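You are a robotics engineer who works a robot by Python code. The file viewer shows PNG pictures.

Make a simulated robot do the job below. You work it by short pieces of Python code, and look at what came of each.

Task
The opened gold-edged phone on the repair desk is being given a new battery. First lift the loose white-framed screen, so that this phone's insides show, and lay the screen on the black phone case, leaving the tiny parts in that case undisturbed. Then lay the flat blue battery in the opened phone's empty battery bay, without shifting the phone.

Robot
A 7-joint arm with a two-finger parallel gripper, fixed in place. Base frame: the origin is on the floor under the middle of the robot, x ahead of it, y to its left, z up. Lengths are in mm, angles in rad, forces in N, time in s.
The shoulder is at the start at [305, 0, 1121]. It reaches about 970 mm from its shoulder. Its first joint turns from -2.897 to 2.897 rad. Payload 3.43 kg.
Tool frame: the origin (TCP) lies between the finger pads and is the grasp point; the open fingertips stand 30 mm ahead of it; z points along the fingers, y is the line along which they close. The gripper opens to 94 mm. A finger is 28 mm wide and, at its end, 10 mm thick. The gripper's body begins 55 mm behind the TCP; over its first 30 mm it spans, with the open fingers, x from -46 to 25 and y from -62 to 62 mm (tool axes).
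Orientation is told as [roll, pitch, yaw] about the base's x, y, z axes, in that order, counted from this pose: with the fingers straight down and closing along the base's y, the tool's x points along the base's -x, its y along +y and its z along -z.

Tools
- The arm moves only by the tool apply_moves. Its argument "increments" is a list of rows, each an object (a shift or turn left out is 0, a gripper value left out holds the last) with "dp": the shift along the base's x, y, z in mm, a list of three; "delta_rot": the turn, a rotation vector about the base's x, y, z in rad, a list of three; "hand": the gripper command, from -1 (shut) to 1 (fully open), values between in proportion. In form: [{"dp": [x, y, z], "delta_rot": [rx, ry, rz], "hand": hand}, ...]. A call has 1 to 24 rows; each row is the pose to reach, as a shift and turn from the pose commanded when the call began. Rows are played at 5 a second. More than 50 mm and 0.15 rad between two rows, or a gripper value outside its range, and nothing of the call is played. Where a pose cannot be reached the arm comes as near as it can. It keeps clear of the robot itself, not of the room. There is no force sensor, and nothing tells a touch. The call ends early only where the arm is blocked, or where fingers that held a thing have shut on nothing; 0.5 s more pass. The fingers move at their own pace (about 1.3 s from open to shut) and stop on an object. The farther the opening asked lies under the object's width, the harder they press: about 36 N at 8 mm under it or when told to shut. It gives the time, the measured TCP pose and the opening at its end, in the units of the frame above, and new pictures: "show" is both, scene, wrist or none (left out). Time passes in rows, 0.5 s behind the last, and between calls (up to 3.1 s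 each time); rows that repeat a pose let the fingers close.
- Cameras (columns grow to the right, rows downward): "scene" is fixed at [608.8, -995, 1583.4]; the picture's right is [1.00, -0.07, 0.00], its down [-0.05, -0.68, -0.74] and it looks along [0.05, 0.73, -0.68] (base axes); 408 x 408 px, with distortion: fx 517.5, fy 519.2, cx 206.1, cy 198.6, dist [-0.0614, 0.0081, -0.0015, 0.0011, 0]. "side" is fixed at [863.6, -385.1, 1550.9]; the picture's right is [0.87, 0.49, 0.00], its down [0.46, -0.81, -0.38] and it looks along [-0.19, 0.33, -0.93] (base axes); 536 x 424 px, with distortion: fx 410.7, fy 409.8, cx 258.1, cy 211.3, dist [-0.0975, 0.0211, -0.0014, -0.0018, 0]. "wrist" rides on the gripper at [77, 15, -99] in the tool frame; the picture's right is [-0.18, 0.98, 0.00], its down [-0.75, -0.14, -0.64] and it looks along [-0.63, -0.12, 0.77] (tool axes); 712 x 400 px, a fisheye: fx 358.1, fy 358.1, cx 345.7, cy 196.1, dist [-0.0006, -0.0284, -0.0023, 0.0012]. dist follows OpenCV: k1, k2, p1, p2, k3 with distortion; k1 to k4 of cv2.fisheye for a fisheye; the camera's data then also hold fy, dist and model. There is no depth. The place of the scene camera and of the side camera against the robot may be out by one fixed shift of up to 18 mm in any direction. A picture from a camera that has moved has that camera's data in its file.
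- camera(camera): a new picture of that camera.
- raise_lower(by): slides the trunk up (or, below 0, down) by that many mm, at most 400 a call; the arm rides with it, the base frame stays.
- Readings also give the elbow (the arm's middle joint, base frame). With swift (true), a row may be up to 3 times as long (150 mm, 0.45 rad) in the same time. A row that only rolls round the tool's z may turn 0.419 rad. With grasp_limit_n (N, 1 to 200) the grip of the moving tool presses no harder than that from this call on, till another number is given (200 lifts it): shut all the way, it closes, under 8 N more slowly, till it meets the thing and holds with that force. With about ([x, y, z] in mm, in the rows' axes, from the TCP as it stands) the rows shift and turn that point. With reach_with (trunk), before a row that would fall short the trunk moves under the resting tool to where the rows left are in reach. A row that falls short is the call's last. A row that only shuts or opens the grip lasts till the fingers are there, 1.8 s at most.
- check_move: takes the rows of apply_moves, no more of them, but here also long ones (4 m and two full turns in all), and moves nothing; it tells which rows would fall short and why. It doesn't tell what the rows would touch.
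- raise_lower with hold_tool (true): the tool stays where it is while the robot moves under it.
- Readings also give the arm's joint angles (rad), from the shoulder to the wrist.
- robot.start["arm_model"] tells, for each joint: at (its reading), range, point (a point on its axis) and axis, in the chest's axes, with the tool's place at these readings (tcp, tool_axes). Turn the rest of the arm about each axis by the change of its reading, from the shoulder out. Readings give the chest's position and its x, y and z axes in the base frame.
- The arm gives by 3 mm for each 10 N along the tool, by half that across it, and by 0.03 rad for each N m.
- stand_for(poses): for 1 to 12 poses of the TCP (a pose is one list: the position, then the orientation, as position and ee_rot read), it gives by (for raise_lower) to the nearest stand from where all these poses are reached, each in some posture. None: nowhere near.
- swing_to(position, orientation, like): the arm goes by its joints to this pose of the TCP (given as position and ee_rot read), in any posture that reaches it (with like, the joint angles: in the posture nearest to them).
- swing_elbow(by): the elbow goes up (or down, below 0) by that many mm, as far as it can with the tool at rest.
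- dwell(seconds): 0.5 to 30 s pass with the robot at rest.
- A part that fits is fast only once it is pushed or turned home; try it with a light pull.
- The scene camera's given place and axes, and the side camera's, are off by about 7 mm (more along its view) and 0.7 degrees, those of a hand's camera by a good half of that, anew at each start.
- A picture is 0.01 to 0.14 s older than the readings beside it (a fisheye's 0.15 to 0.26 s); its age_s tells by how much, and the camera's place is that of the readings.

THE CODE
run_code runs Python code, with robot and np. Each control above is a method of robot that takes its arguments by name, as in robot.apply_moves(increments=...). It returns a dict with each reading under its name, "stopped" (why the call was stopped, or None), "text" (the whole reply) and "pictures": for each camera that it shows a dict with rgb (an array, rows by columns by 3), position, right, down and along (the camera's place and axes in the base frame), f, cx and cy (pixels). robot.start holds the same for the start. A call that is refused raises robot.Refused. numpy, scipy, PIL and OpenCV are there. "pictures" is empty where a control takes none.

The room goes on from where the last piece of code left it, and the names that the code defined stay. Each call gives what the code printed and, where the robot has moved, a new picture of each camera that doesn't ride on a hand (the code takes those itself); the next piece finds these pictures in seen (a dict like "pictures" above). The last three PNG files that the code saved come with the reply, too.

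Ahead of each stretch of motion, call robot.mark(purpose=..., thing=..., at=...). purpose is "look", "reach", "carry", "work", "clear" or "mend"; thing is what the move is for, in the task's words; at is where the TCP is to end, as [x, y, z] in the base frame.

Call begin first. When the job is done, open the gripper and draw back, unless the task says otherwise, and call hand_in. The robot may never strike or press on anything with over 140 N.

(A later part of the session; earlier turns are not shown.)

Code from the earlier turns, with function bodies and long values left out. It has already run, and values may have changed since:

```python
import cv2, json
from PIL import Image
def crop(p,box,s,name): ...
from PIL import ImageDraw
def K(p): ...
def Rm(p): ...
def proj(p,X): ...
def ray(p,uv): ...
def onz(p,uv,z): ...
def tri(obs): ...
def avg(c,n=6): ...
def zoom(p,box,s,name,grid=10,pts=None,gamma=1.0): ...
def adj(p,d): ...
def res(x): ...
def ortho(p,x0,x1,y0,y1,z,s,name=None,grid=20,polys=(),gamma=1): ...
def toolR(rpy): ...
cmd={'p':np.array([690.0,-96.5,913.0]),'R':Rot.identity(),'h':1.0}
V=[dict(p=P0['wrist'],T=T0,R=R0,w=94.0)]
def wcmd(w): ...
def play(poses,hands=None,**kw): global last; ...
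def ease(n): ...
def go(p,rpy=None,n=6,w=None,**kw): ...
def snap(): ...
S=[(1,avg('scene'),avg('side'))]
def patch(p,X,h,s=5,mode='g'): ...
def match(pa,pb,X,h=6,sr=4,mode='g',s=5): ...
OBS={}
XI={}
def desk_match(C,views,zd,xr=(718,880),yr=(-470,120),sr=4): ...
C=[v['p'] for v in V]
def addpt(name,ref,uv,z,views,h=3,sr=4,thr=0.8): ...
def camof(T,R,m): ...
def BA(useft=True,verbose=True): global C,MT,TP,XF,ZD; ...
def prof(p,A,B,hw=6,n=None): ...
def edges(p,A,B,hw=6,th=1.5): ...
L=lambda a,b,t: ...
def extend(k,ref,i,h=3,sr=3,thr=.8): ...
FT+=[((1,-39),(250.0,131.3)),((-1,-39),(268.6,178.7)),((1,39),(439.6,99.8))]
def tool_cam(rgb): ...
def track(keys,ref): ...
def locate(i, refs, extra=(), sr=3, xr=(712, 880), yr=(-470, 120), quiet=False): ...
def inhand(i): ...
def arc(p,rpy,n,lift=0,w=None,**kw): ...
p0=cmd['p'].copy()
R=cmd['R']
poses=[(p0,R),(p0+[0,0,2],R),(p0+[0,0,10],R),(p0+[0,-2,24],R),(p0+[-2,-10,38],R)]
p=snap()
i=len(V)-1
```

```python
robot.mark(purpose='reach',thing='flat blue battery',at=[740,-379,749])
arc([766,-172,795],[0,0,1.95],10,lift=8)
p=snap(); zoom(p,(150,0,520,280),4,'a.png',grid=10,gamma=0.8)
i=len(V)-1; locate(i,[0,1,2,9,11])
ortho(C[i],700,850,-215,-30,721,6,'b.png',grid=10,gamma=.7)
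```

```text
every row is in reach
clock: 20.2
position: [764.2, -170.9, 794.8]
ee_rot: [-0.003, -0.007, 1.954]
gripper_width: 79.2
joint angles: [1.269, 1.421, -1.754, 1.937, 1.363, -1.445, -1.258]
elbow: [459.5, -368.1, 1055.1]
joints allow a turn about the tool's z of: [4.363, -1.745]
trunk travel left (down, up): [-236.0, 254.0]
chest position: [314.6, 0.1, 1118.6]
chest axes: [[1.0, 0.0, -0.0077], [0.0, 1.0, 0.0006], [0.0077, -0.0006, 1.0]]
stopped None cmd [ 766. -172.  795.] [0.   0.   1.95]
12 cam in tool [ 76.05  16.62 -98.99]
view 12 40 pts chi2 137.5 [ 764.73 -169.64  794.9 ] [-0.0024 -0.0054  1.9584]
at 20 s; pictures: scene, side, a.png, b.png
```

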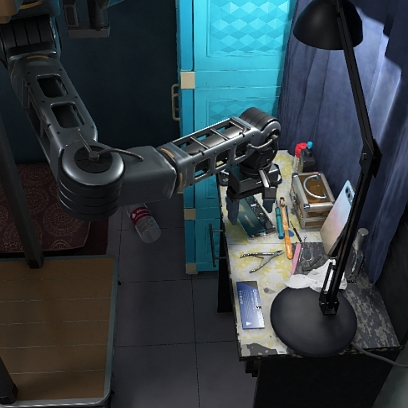

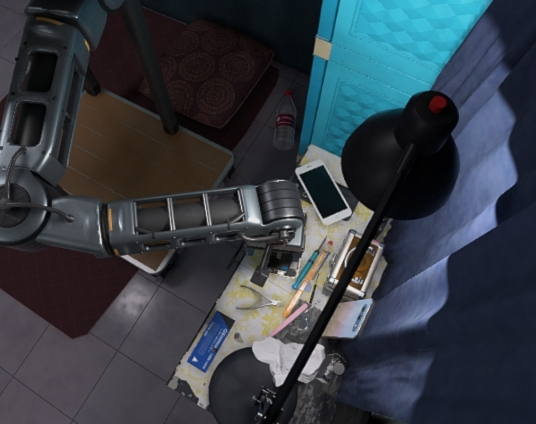

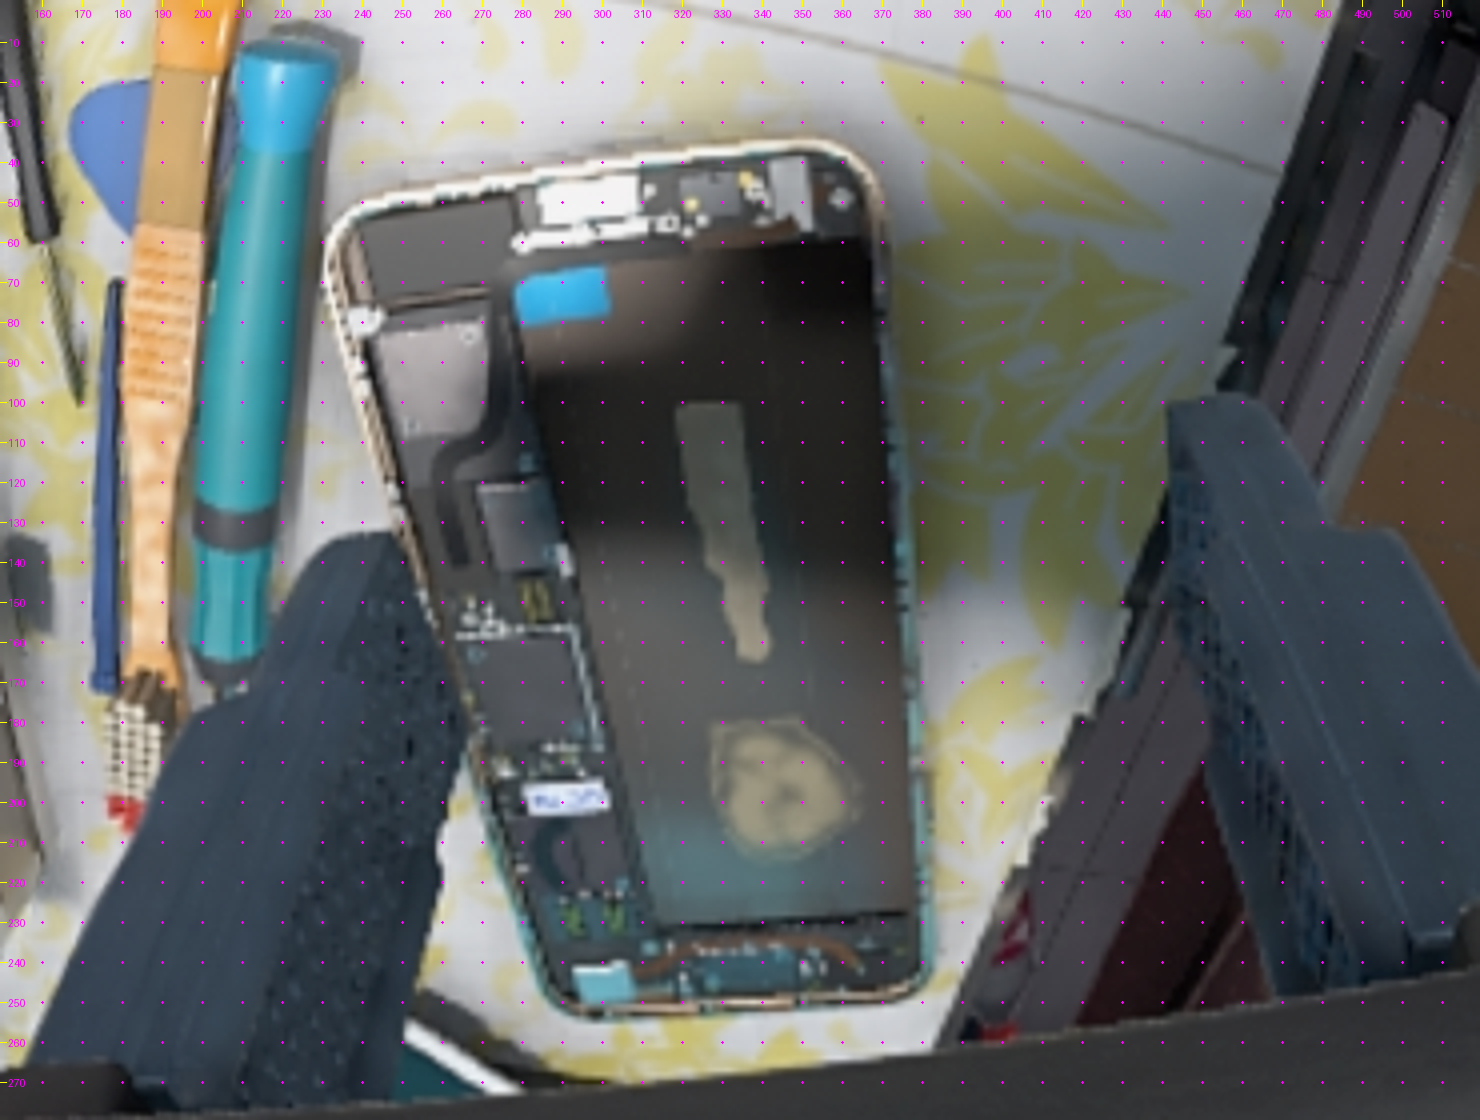

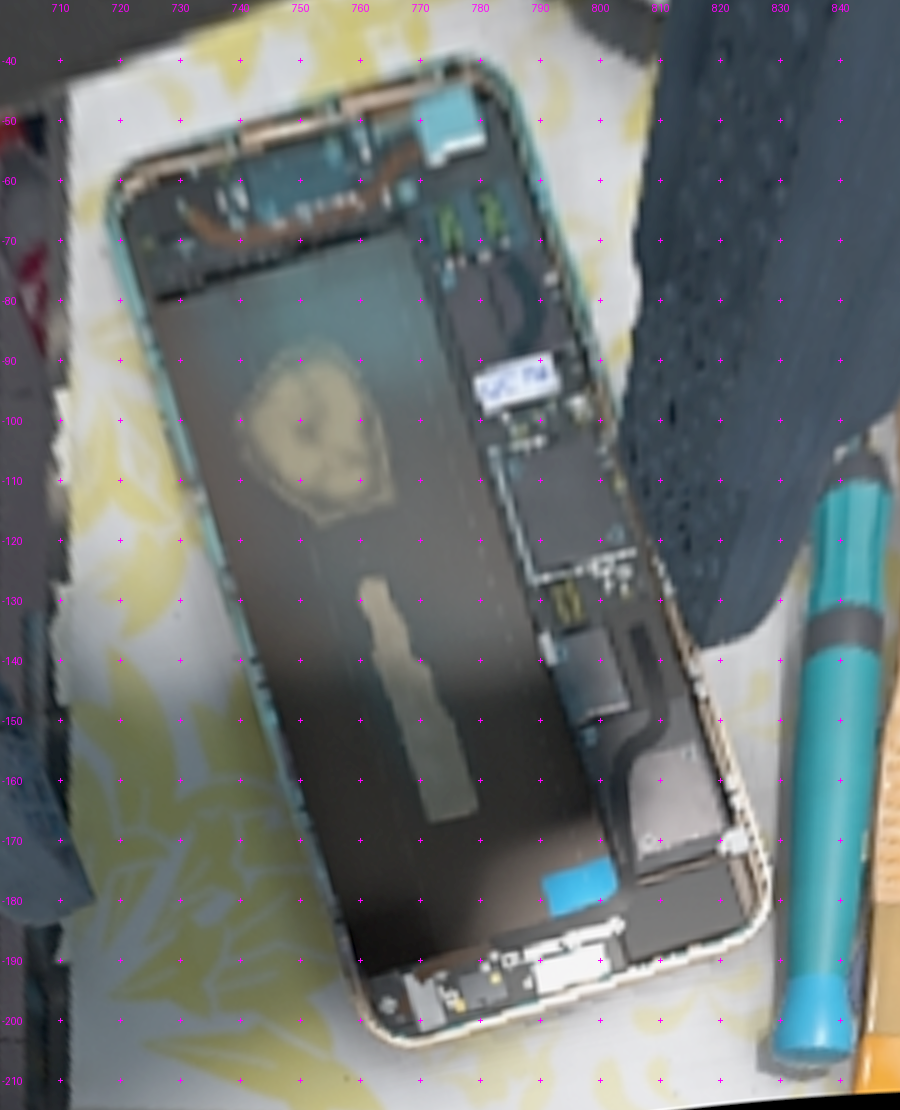

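```python
arc([741,-381,790],[0,0,1.567],10,lift=8,w=50)
p=snap(); zoom(p,(100,0,520,280),3.6,'a.png',grid=10,gamma=0.8)
i=len(V)-1; locate(i,[0,1,12])
ortho(C[i],690,850,-440,-230,721,5,'b.png',grid=10,gamma=.8)
S.append((i,avg('scene'),avg('side')))
zoom(S[-1][2],(240,145,365,290),8,'c.png')
```

```text
every row is in reach
clock: 22.8
position: [740.4, -380.9, 790.5]
ee_rot: [0.002, 0.002, 1.57]
gripper_width: 50.0
joint angles: [1.482, 1.433, -1.731, 1.609, 1.421, -1.412, -1.421]
elbow: [379.4, -394.0, 1057.5]
joints allow a turn about the tool's z of: [4.712, -1.571]
trunk travel left (down, up): [-236.0, 254.0]
chest position: [312.8, -1.5, 1121.3]
chest axes: [[1.0, -0.0001, -0.0076], [0.0001, 1.0, 0.0008], [0.0076, -0.0008, 1.0]]
stopped None cmd [ 741. -381.  790.] [0.    0.    1.567]
13 cam in tool [ 77.61  15.13 -97.81]
view 13 59 pts chi2 58.8 [ 740.86 -380.97  789.23] [0.0021 0.0028 1.5705]
at 23 s; pictures: scene, side, a.png, b.png, c.png
```

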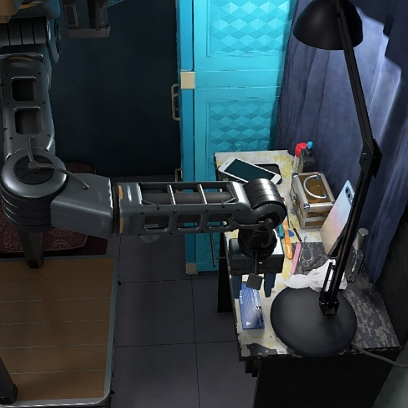

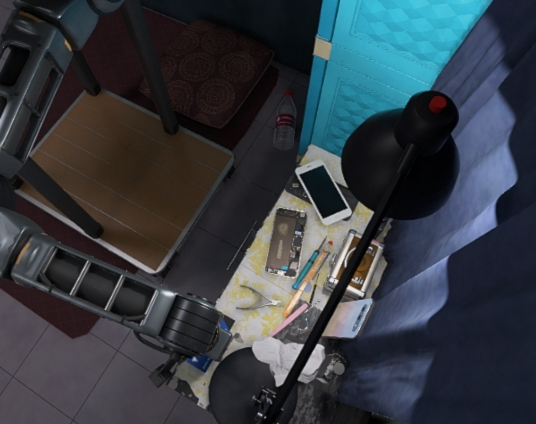

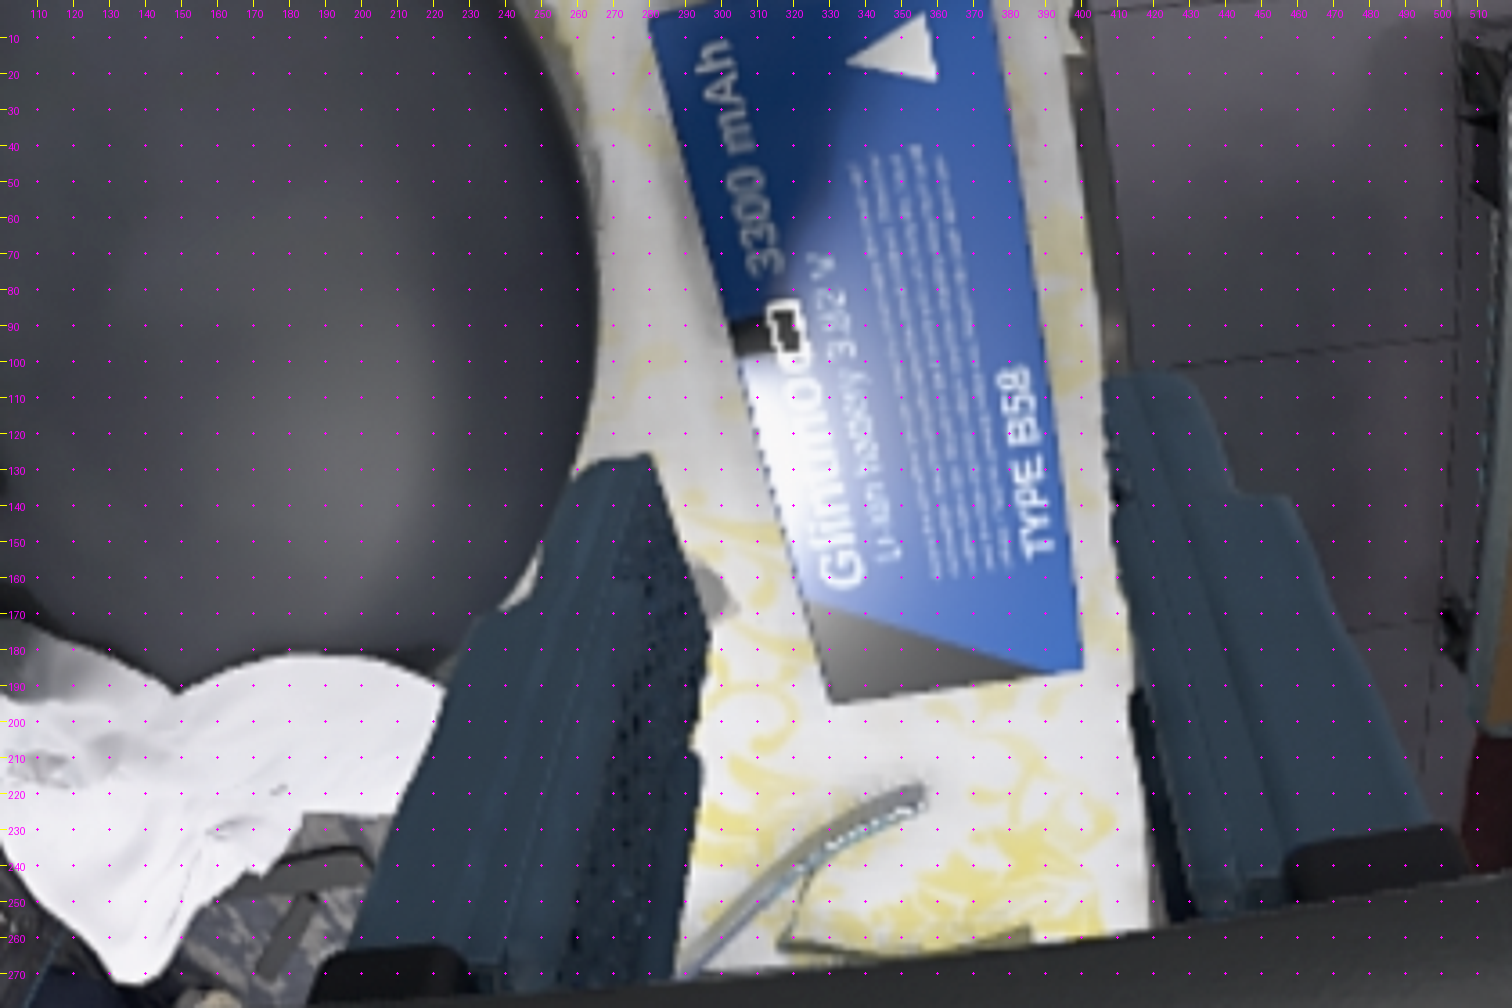

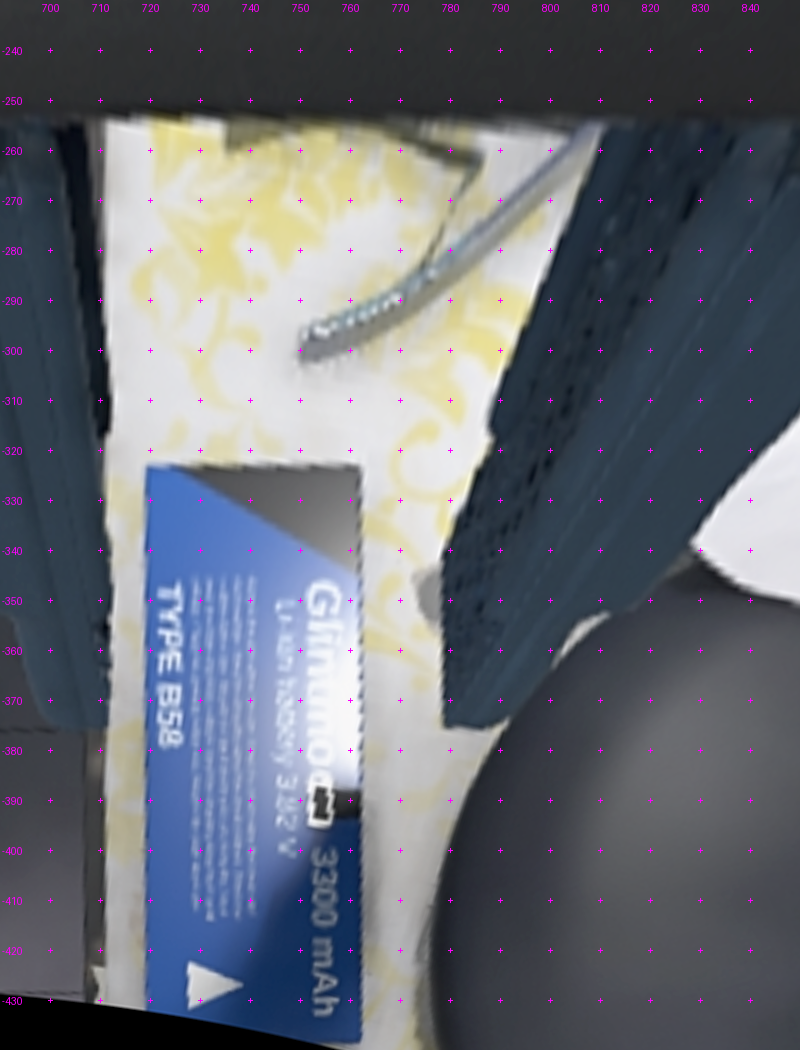

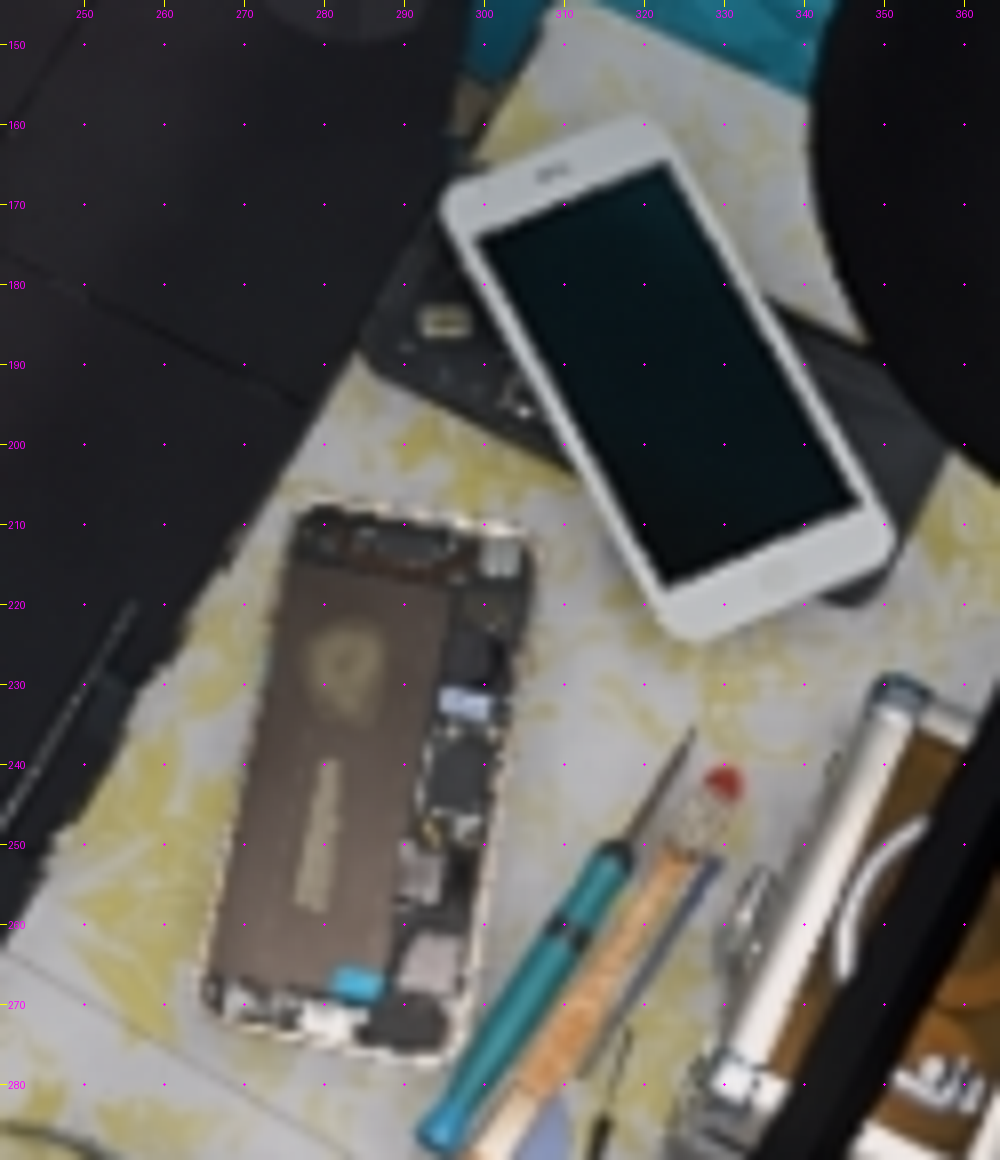

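```python
for k in XF: XI[k]=XF[k]
for k in [k for k in OBS if k[0]=='d' and k[1].isdigit()]: del OBS[k]
print(desk_match(C,[0,1,2,3,7,8,9,10,11,12,13],ZD,sr=2),[sum(i in o for o in OBS.values()) for i in range(len(V))])
def addw(name,ref,X,views,**k): addpt(name,ref,proj(C[ref],X)[0],X[2],views,**k)
addw('btri',13,[731.5,-427,721],[0],h=7); addw('btype',13,[725,-372,721],[0],h=6,thr=.7); addw('bdiag',13,[760,-343,721],[0],h=5,thr=.7)
addw('tape',12,[801,-174,719],[1,2,3],h=2.5,sr=2); addw('blob',12,[751,-95,718.5],[9,10,11],h=8,sr=2)
for k,h in [('plate',4),('plate2',4)]: extend(k,3,12,h)
FT+=[((1,-25),(280.5,125.2)),((-1,-25),(297.3,175.3)),((1,25),(405.8,104.3))]
BA()
t=tool_cam(V[13]['p']['rgb']); w=25; print(edges(t,[-8,-w,30],[10,-w,30],3,.6),'|',edges(t,[10,w,30],[-8,w,30],3,.6))
t=tool_cam(V[0]['p']['rgb']); w=47; print(edges(t,[-8,-w,30],[10,-w,30],3,.6),'|',edges(t,[10,w,30],[-8,w,30],3,.6))
```

```text
177 [142, 105, 33, 17, 7, 7, 7, 4, 6, 51, 49, 46, 10, 31]
btri {13: array([349.6,  14. ]), 0: array([ 81.7, 154.1])}
btype {13: array([380.6, 114.5]), 0: array([107.9, 139.2])}
bdiag {13: array([326.6, 168.6]), 0: array([139.1, 158.6])}
tape {12: array([281.5,  77.5]), 1: array([216.1,  73.8]), 2: array([235.2,  13. ]), 3: array([218.9,  28.7])}
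blob {12: array([344.9, 203.7]), 9: array([572.8,  25.6]), 10: array([587. ,  32.7]), 11: array([536.1,  21.5])}
plate [268.40661952 120.70707175] 0.84279174
plate2 [265.53800539 106.84474038] 0.9326195
chi2 319.1 769 mount [ 0.7269 -0.4368 -0.7249  0.0067 -0.0005 -0.0024] [0.3419 0.232  0.541  0.0009 0.0011 0.0014] desk 718.61 0.49 [13.44  0.85]
0 [689.22 -95.69 912.77] [0.001  0.0003 0.0004] [-0.7839  0.8051 -0.2287 -0.     -0.0007  0.0004]
1 [ 734.07 -112.26  844.63] [ 0.0021 -0.      1.0013] [ 0.5709 -0.8557  0.532  -0.0002 -0.0022 -0.0007]
2 [ 751.42 -119.3   789.92] [ 0.0052 -0.003   1.6735] [-0.8804 -0.7969 -0.0814 -0.0002  0.0022 -0.0025]
3 [ 751.69 -120.47  761.1 ] [-0.0016 -0.0006  1.6791] [-1.1083 -0.3727 -0.2042 -0.0014  0.0003  0.0021]
4 [ 752.57 -120.53  754.97] [-0.0024 -0.0027  1.6778] [ 0.0728 -0.5255 -0.4318  0.0007 -0.0003  0.0008]
5 [ 752.44 -120.63  753.74] [-0.0042 -0.0005  1.6775] [-0.3571  0.5673 -0.1596 -0.0015 -0.0004  0.0005]
6 [ 752.58 -120.68  753.5 ] [-0.0076  0.0008  1.6781] [-0.2245  0.5187 -0.1985 -0.0001  0.0024  0.001 ]
7 [ 752.68 -121.21  753.94] [ 0.0019 -0.0014  1.6801] [ 0.0757 -0.11   -0.2584 -0.0009  0.0028  0.0001]
8 [ 751.97 -120.36  771.01] [ 0.001  -0.0005  1.679 ] [-0.834  -0.2602 -0.5924 -0.0017  0.0019 -0.001 ]
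9 [788.16  16.52 769.05] [-0.0004 -0.0006  2.4944] [-0.4436 -0.2791  1.3477 -0.0027  0.004  -0.0026]
10 [788.79  17.68 758.59] [-0.0009  0.0015  2.4975] [ 0.2948  0.3821 -0.6087 -0.0012  0.0003  0.0005]
11 [786.7    7.31 794.2 ] [-0.0028  0.0012  2.4978] [-0.0025  0.8059 -0.202  -0.0001 -0.0014  0.0008]
12 [ 764.04 -169.87  795.06] [-0.0038 -0.0053  1.9557] [-0.1594  1.0297  0.2635 -0.0012 -0.0014  0.0016]
13 [ 740.19 -380.99  789.38] [0.0034 0.0023 1.5708] [-0.2148 -0.0935 -1.1192 -0.0003  0.0014  0.0008]
TL [714.82 -65.77 726.66] h 8.04 [array([-0. , -0.1]), array([-0.1, -0.2]), array([0.2, 0. ]), array([-0.2,  0.1]), array([0. , 0.1]), array([0. , 0.1]), array([-0.1, -0.1])]
TR [777.34 -58.76 726.04] h 7.42 [array([-0.1,  0.1]), array([0.1, 0.4]), array([-0.1, -0. ]), array([-0.1, -0.1]), array([ 0. , -0.1]), array([ 0.1, -0. ]), array([0.2, 0. ])]
BR [ 790.86 -176.74  725.53] h 6.92 [array([-0.2,  0.2]), array([0.6, 0.2]), array([ 0.2, -0.1]), array([ 0.1, -0.1]), array([-0.1,  0.1]), array([0., 0.])]
spk [745.39 -53.02 726.3 ] h 7.68 [array([-0.4,  0. ]), array([-0.1, -0.3]), array([-0.1, -0. ]), array([0.3, 0. ]), array([0.1, 0.1]), array([-0.1, -0.1]), array([-0.1,  0. ])]
gold [ 794.17 -131.16  723.12] h 4.51 [array([ 0.1, -0.1]), array([-0. ,  0.1])]
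plate [ 804.81 -148.14  721.86] h 3.25 [array([ 0.2, -0.1]), array([0.4, 0.2]), array([ 0.1, -0.1]), array([-0.,  0.]), array([-0.1, -0.1]), array([-0. , -0.1]), array([-0.1, -0.1]), array([-0.1,  0.6])]
plate2 [ 807.03 -157.67  721.68] h 3.06 [array([-0.1, -0.1]), array([-0.2, -0.5]), array([-0. ,  0.1]), array([-0. ,  0.2]), array([-0.1,  0.1]), array([-0.,  0.]), array([0. , 0.1]), array([ 0.4, -1.4])]
screw [ 798.51 -153.42  721.86] h 3.25 [array([ 0.1, -0.3]), array([0.1, 0.1]), array([-0., -0.]), array([-0.1,  0.1]), array([0., 0.]), array([0.1, 0.1])]
sim [726.99   4.49 720.73] h 2.12 [array([ 0. , -0.1]), array([-0.1, -0.1]), array([-0.1,  0.1])]
btri [ 730.84 -427.4   721.87] h 3.26 [array([-0.1,  0.1]), array([-0.2, -0.3])]
btype [ 724.3  -372.28  721.77] h 3.15 [array([ 0., -0.]), array([0., 0.])]
bdiag [ 759.27 -343.19  721.67] h 3.06 [array([ 0.2, -0.1]), array([0.2, 0.8])]
tape [ 801.05 -173.23  718.3 ] h -0.32 [array([-0.6,  1.2]), array([ 0.2, -0.1]), array([ 0.1, -0.1]), array([-0.1, -0.4])]
blob [750.88 -96.32 720.69] h 2.08 [array([0.2, 0.1]), array([ 0.1, -0. ]), array([-0. , -0.1]), array([-0.1, -0. ])]
[(-2.7, -1.8), (-0.2, 0.7), (1.0, -15.6), (2.2, 0.9)] | [(-0.7, 1.4), (0.4, -15.6), (1.7, 1.0)]
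[(-1.8, -2.4), (-0.7, 3.3), (1.0, -18.0), (2.3, 0.9)] | [(-1.5, 2.9), (-0.4, 1.6), (0.9, -3.8)]
at 23 s; pictures: none, as the robot has not moved
```

```python
zb=721.8
for ya,yb in[(-428,-410),(-385,-365),(-345,-328)]:
    print(ya,yb,'L',edges(C[13],[719,ya,zb],[719,yb,zb],3,2),'R',edges(C[13],[761,ya,zb],[761,yb,zb],3,1))
print('top',edges(C[13],[735,-324,zb],[722,-324,zb],3,2),edges(C[13],[758,-324,zb],[745,-324,zb],3,2),'bottom',edges(C[13],[760,-438,zb],[755,-438,zb],3,1),edges(C[0],[758,-438,zb],[725,-438,zb],4,1))
def rect(p,c,th,z,a0,a1,b0,b1,s,gamma=.7,box=None):
    ex=np.array([np.sin(th),-np.cos(th),0]); ey=np.array([np.cos(th),np.sin(th),0])
    A,B=np.meshgrid(np.arange(a0,a1,1/s),np.arange(b1,b0,-1/s))
    X=np.array([c[0],c[1],z])+A[...,None]*ex+B[...,None]*ey; uv=proj(p,X.reshape(-1,3)).astype(np.float32)
    a=cv2.remap(p['rgb'],uv[:,0].reshape(A.shape),uv[:,1].reshape(A.shape),cv2.INTER_CUBIC); im=Image.fromarray((255*(a/255.)**gamma).astype(np.uint8)); d=ImageDraw.Draw(im)
    for x in range((a0//10+1)*10,a1,10):
        d.text(((x-a0)*s-6,2),str(x),fill=(255,0,255))
        for y in range((b0//10+1)*10,b1,10):
            u,v=(x-a0)*s,(b1-y)*s; d.line([(u-2,v),(u+2,v)],fill=(255,0,255)); d.line([(u,v-2),(u,v+2)],fill=(255,0,255))
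    for y in range((b0//10+1)*10,b1,10): d.text((2,(b1-y)*s-5),str(y),fill=(255,0,255))
    if box is not None:
        q=[((np.dot(np.array(k)[:2]-c[:2],ex[:2])-a0)*s,(b1-np.dot(np.array(k)[:2]-c[:2],ey[:2]))*s) for k in box]; d.line(q+q[:1],fill=(0,255,0))
    return np.array(im)
bc=np.array([764.,-130.]); th=1.885
Image.fromarray(np.hstack([rect(C[12],bc,th,722,-32,52,-80,82,8,.55),rect(C[3],bc,th,722,0,52,-80,82,8,.55)])).save('a.png')
Image.fromarray(np.vstack([np.hstack([rect(C[j],bc,th,722,-32,52,10,82,9,.7) for j in r]) for r in[(9,10),(11,12)]])).save('b.png')
```

```text
-428 -410 L [(-0.8, -6.6)] R [(0.6, 8.7), (2.7, 1.0)]
-385 -365 L [(-0.9, -7.9), (0.2, 2.1), (1.9, 6.5)] R [(0.1, -10.5), (1.1, 4.0)]
-345 -328 L [(-0.9, -8.6)] R [(-0.5, -2.6), (0.7, 9.1)]
top [(1.0, 9.2)] [(1.0, 8.7)] bottom [(-2.6, 8.8), (-1.1, -6.9)] [(0.2, -4.1)]
at 23 s; pictures: a.png, b.png
```

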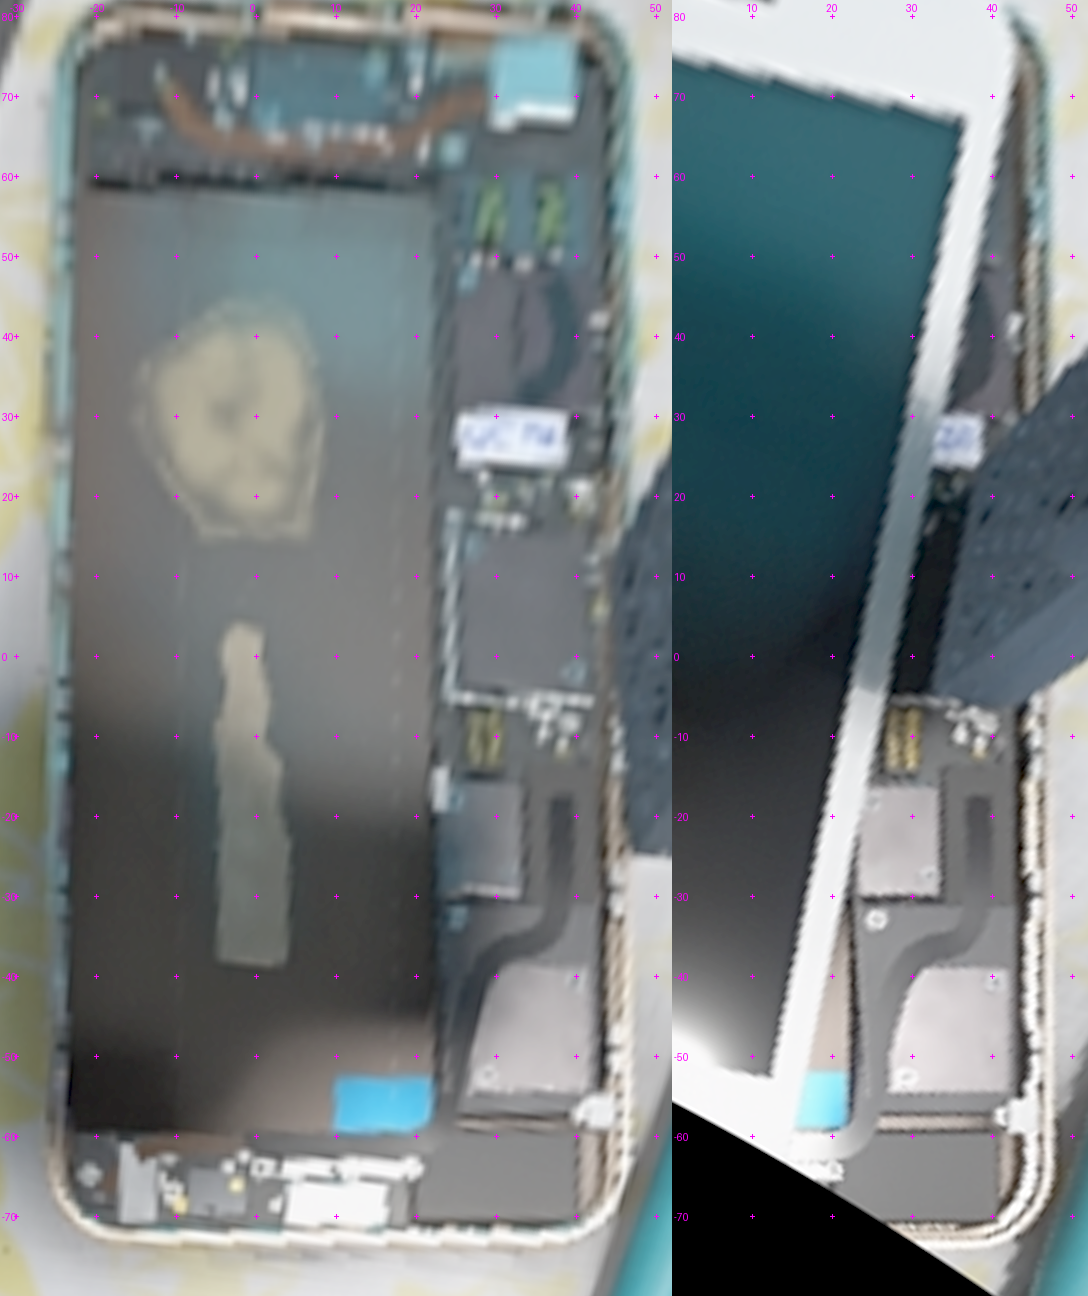

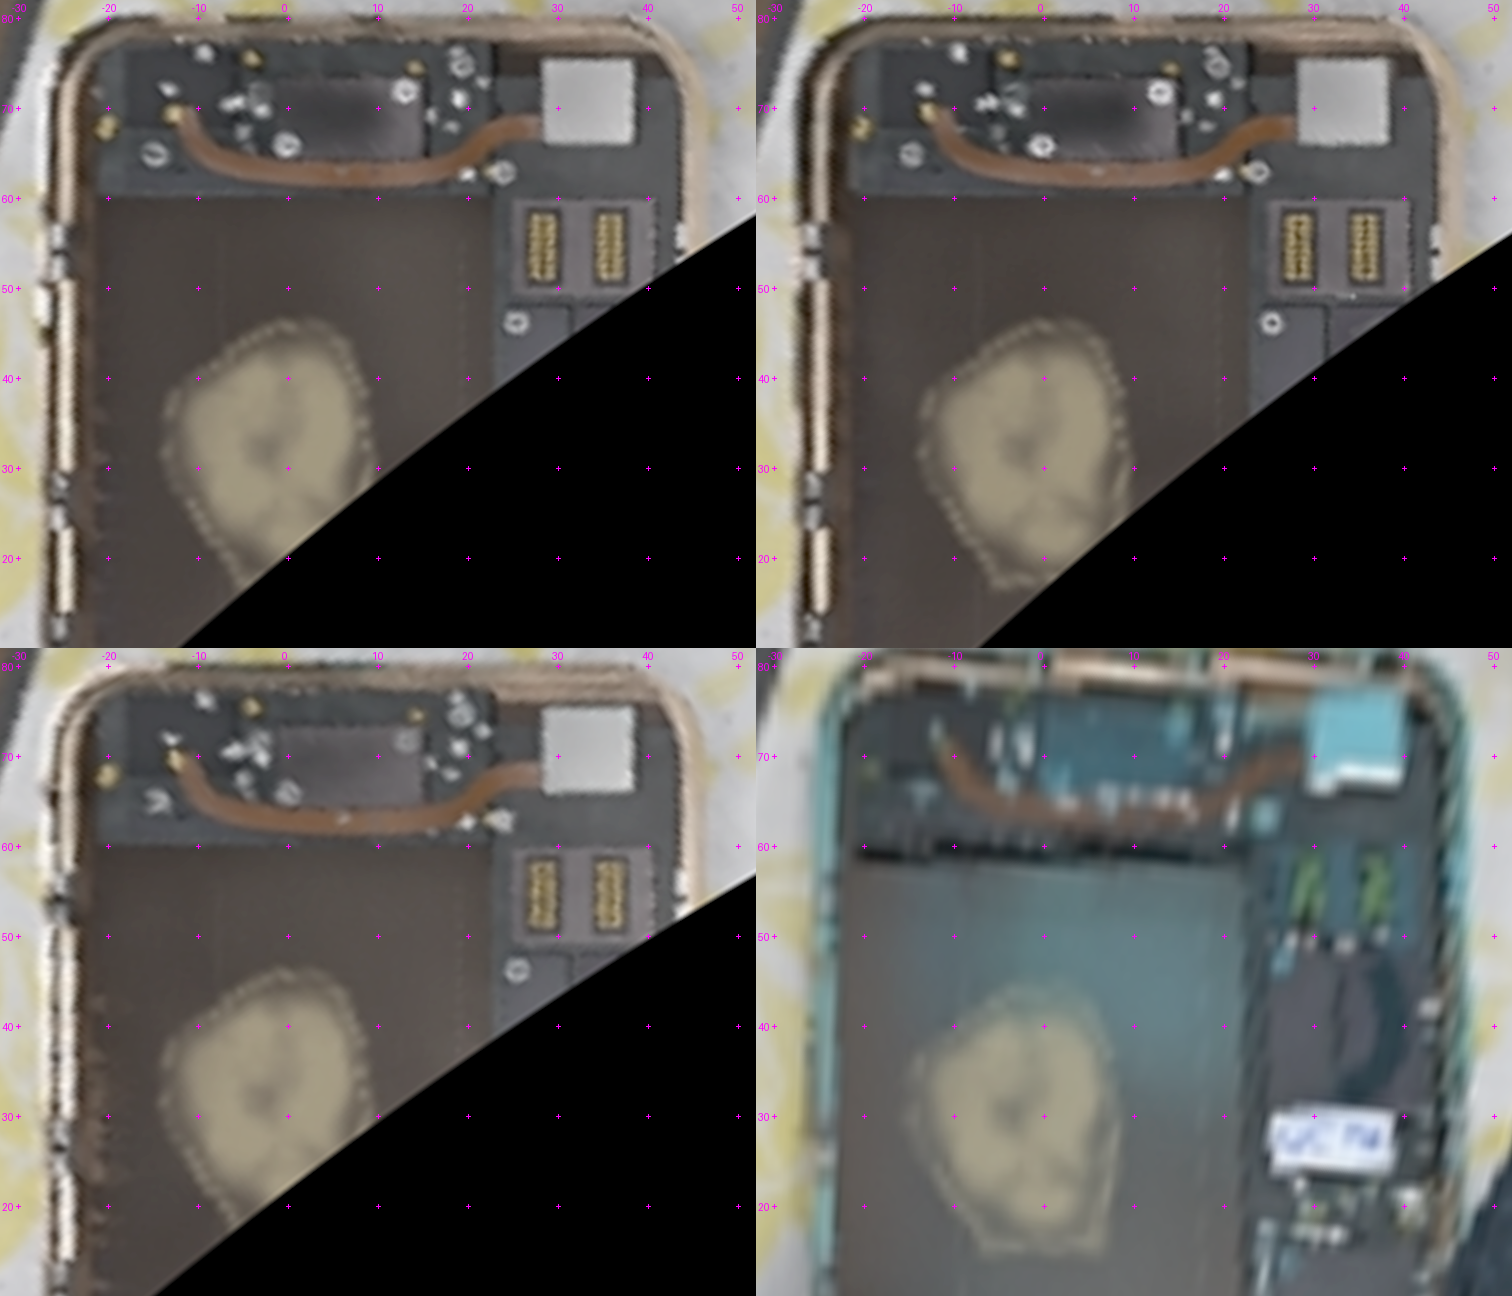

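```python
go([740.7,-384,749.4],[-0.002,-0.001,1.568],n=8)
p=snap(); zoom(p,(150,0,520,280),3.6,'a.png',grid=10,gamma=0.8)
i=len(V)-1
C.append(dict(camof(V[i]['T'],V[i]['R'],MT),rgb=p['rgb']))
BP={'tri':([731,-427.4,zb],7),'type':([724.3,-372.3,zb],5),'c1':([718.1,-323,zb],3),'c2':([761.7,-323,zb],3),'mah':([754,-426,zb],5),'3300':([754,-408,zb],5),'ty':([724.3,-350,zb],5)}
ex=[]
for k,(X,h) in BP.items():
    u,sc=match(C[13],C[i],np.array(X),h,4); print(k,u,sc)
    if sc>.85: ex.append((np.array(X),u))
locate(i,[13],extra=ex)
Bc=np.array([739.9,-380.8,zb]); print('battery in tool',TP[i][1].T@(Bc-TP[i][0]))
t=tool_cam(p['rgb']); w=25; print(edges(t,[-8,-w,30],[10,-w,30],6,.6),'|',edges(t,[10,w,30],[-8,w,30],6,.6))
```

```text
clock: 24.6
position: [739.0, -380.7, 750.0]
ee_rot: [0.002, 0.002, 1.572]
gripper_width: 49.9
joint angles: [1.471, 1.388, -1.778, 1.566, 1.382, -1.36, -1.44]
elbow: [379.2, -387.5, 1039.3]
joints allow a turn about the tool's z of: [4.887, -1.571]
trunk travel left (down, up): [-236.0, 254.0]
chest position: [312.9, -1.1, 1118.9]
chest axes: [[1.0, 0.0, -0.0076], [0.0, 1.0, 0.0008], [0.0076, -0.0008, 1.0]]
stopped None cmd [ 740.7 -384.   749.4] [-0.002 -0.001  1.568]
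14 cam in tool [ 79.18  14.69 -99.11]
tri [348.91179259  40.00072746] 0.9307688
type [386.91194817 160.91148384] 0.9276867
c1 [408.77287204 236.40436637] 0.99510866
c2 [327.35662983 246.51506541] 0.9971323
mah [288.83697365  55.49662874] 0.9743798
3300 [300.04467272  98.01272424] 0.94821626
ty [392.11110025 199.51075543] 0.9696586
view 14 7 pts chi2 23.9 [ 739.66 -383.22  749.72] [0.0026 0.003  1.5712]
battery in tool [-2.50210419 -0.31691162 27.91670816]
[(-5.4, -1.0), (-3.0, -9.5)] | [(-5.8, -1.1), (-4.4, -2.4), (-3.4, 4.6), (0.4, -6.5), (1.6, 0.9)]
at 25 s; pictures: scene, side, a.png
```

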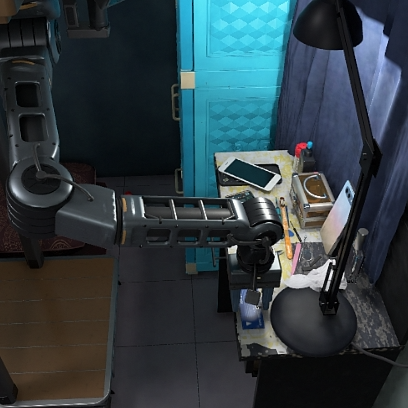

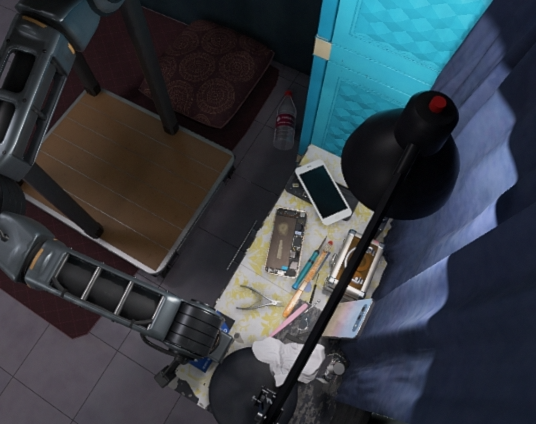

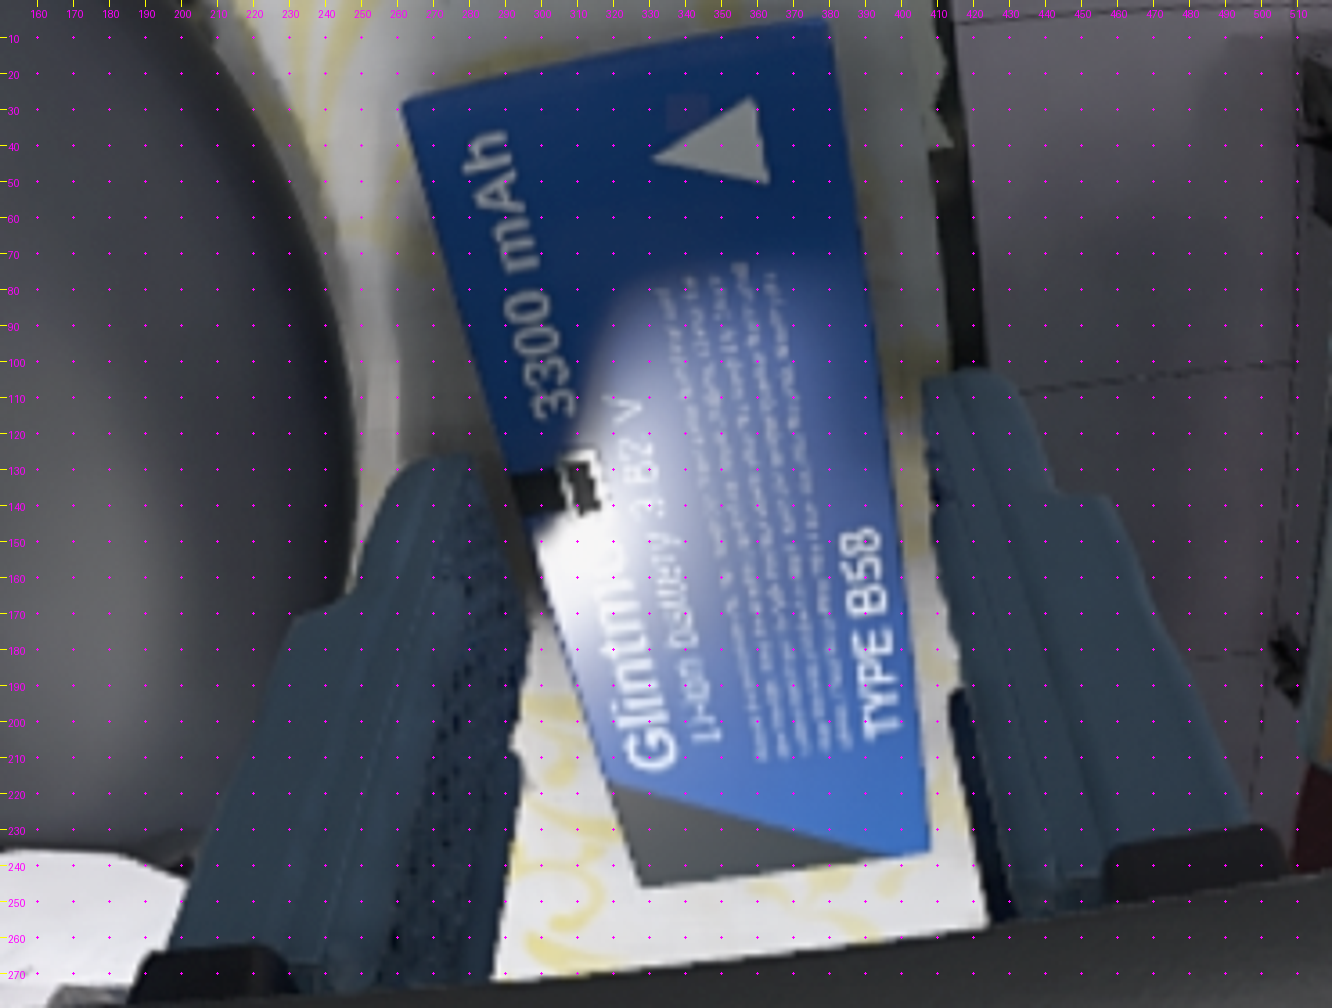

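```python
play([(cmd['p'].copy(),cmd['R'])],[-1],grasp_limit_n=15)
p=snap(); ig=len(V)-1; locate(ig,[14])
if 40<last['gripper_width']<45:
    robot.mark(purpose='carry',thing='flat blue battery',at=[764.5,-132,754.5])
    go([741,-380,775],n=5)
    p=snap(); i=len(V)-1; locate(i,[13,14]); zoom(p,(150,0,520,280),3.6,'a.png',grid=10,gamma=0.8)
def batt(i,z=27.9):
    t=tool_cam(V[i]['p']['rgb'])
    for xa,xb in[(35,52),(-58,-42)]:
        print(xa,'y-',edges(t,[xb,-22,z],[xa,-22,z],2,.8),'y+',edges(t,[xb,22,z],[xa,22,z],2,.8))
    print('x+',edges(t,[55,-18,z],[55,10,z],3,.8),'x-',edges(t,[-60,-18,z],[-60,18,z],3,.8))
for j in range(14,len(V)): print(j); batt(j)
```

```text
clock: 25.6
position: [739.2, -383.4, 749.9]
ee_rot: [0.0, -0.001, 1.567]
gripper_width: 42.8
joint angles: [1.471, 1.388, -1.777, 1.562, 1.382, -1.36, -1.438]
elbow: [382.9, -390.9, 1038.6]
joints allow a turn about the tool's z of: [4.887, -1.571]
trunk travel left (down, up): [-236.0, 254.0]
chest position: [312.9, -1.1, 1118.8]
chest axes: [[1.0, 0.0, -0.0076], [0.0, 1.0, 0.0008], [0.0076, -0.0008, 1.0]]
stopped None cmd [ 740.7 -384.   749.4] [-0.002 -0.001  1.568]
15 cam in tool [ 77.66  15.3  -99.88]
view 15 5 pts chi2 9.1 [ 739.7  -384.12  749.63] [0.001  0.0013 1.566 ]
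clock: 27.0
position: [739.7, -381.1, 774.7]
ee_rot: [0.002, -0.001, 1.567]
gripper_width: 42.8
joint angles: [1.478, 1.414, -1.747, 1.597, 1.405, -1.396, -1.421]
elbow: [378.4, -393.0, 1051.3]
joints allow a turn about the tool's z of: [4.712, -1.571]
trunk travel left (down, up): [-236.0, 254.0]
chest position: [313.0, -1.1, 1118.8]
chest axes: [[1.0, 0.0, -0.0076], [0.0, 1.0, 0.0008], [0.0076, -0.0008, 1.0]]
stopped None cmd [ 741. -380.  775.] [-0.002 -0.001  1.568]
16 cam in tool [ 75.77  17.51 -98.34]
view 16 8 pts chi2 17.8 [ 739.27 -380.77  773.92] [0.0014 0.0012 1.5654]
14
35 y- [(0.1, -6.3)] y+ [(-0.7, 3.1)]
-58 y- [(0.0, -12.8), (1.2, 1.2)] y+ [(-1.7, -1.6), (-0.6, 9.6)]
x+ [(0.9, 3.8)] x- [(-0.4, -9.1), (1.5, 0.8)]
15
35 y- [(0.2, -9.1)] y+ [(-0.4, 3.1)]
-58 y- [(0.2, -12.5), (1.4, 1.3)] y+ [(-0.5, -6.0), (1.6, 1.8)]
x+ [(0.2, 3.6), (2.3, 0.9)] x- [(-1.4, -9.2), (0.6, 0.8)]
16
35 y- [(-0.9, 1.1), (0.1, -13.9), (1.1, 1.0)] y+ [(-0.5, 2.3)]
-58 y- [(-1.1, 0.9), (0.2, -12.0), (1.4, 1.2)] y+ [(-0.8, -7.2), (1.3, 1.4)]
x+ [(-0.1, 4.2)] x- [(-1.4, -8.3)]
at 27 s; pictures: scene, side, a.png
```

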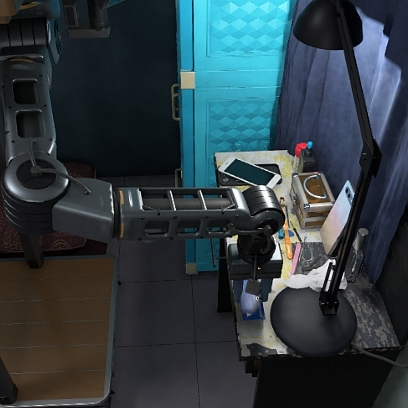

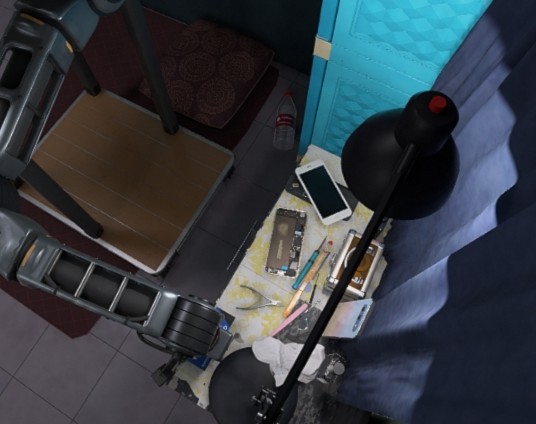

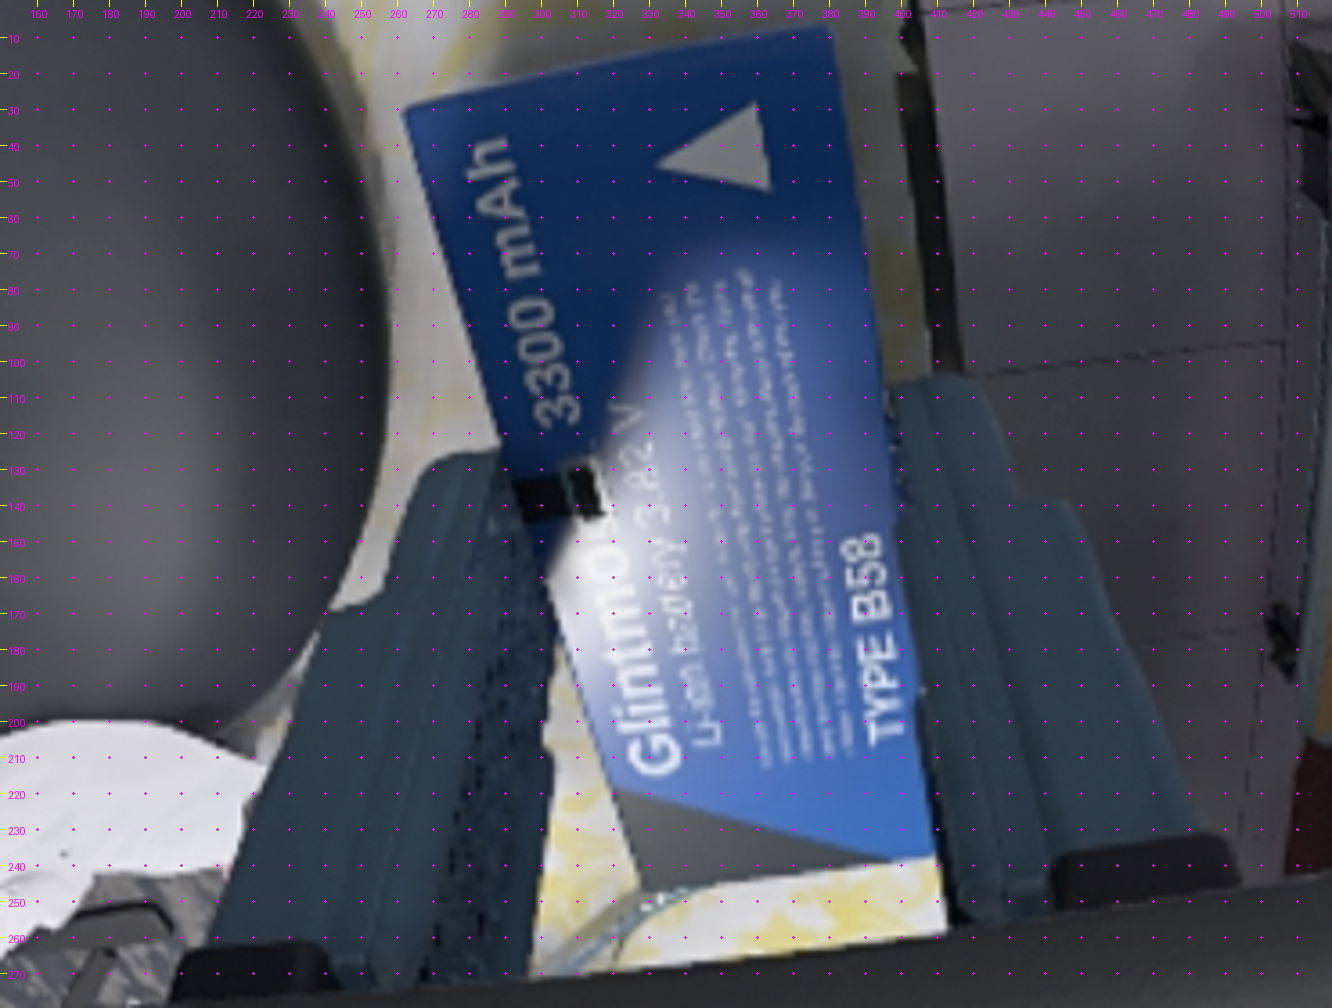

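```python
arc([765.9,-134.0,762],[0,0,1.878],14,lift=14)
p=snap(); i=len(V)-1; zoom(p,(150,0,520,280),3.6,'a.png',grid=10,gamma=0.8)
locate(i,[2,3,9,12]); batt(i)
def bbox(i): return [TP[i][0]+TP[i][1]@np.array([x,y,27.9]) for x,y in[(54.7,-21.85),(54.7,21.5),(-61.4,21.5),(-61.4,-21.85)]]
EX=np.array([np.sin(th),-np.cos(th)]); EY=np.array([np.cos(th),np.sin(th)])
def ab(X): return np.array([(X[:2]-bc)@EX,(X[:2]-bc)@EY,X[2]]).round(2)
print([ab(X) for X in bbox(i)])
Image.fromarray(np.hstack([rect(C[j],bc,th,722.5,-32,52,-80,82,8,.55,box=bbox(i)) for j in(12,i)])).save('b.png')
```

```text
every row is in reach
clock: 30.2
position: [766.2, -132.9, 762.0]
ee_rot: [0.001, 0.0, 1.873]
gripper_width: 42.8
joint angles: [1.206, 1.361, -1.799, 1.944, 1.285, -1.435, -1.093]
elbow: [481.1, -352.0, 1030.9]
joints allow a turn about the tool's z of: [4.363, -1.92]
trunk travel left (down, up): [-236.0, 254.0]
chest position: [314.1, -0.8, 1120.1]
chest axes: [[1.0, 0.0, -0.0078], [0.0, 1.0, 0.0005], [0.0078, -0.0005, 1.0]]
stopped None cmd [ 765.9 -134.   762. ] [0.    0.    1.878]
17 cam in tool [ 76.33  16.98 -98.98]
view 17 10 pts chi2 13.4 [ 764.69 -133.42  761.64] [0.0017 0.0018 1.8719]
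35 y- [(0.7, 8.8)] y+ [(-0.3, -9.7), (0.9, 4.1), (1.7, 7.4)]
-58 y- [(-1.8, -0.9), (-0.1, 0.9)] y+ [(-0.4, -1.4), (1.4, 1.7)]
x+ [(-1.6, 1.6), (-0.8, -14.8), (0.5, -4.5), (2.7, 9.7)] x- [(-2.3, 1.4), (-0.9, -1.1)]
[array([ 20.68, -58.5 , 733.8 ]), array([-22.67, -57.93, 733.88]), array([-21.14,  58.16, 733.67]), array([ 22.2 ,  57.59, 733.59])]
at 30 s; pictures: scene, side, a.png, b.png
```

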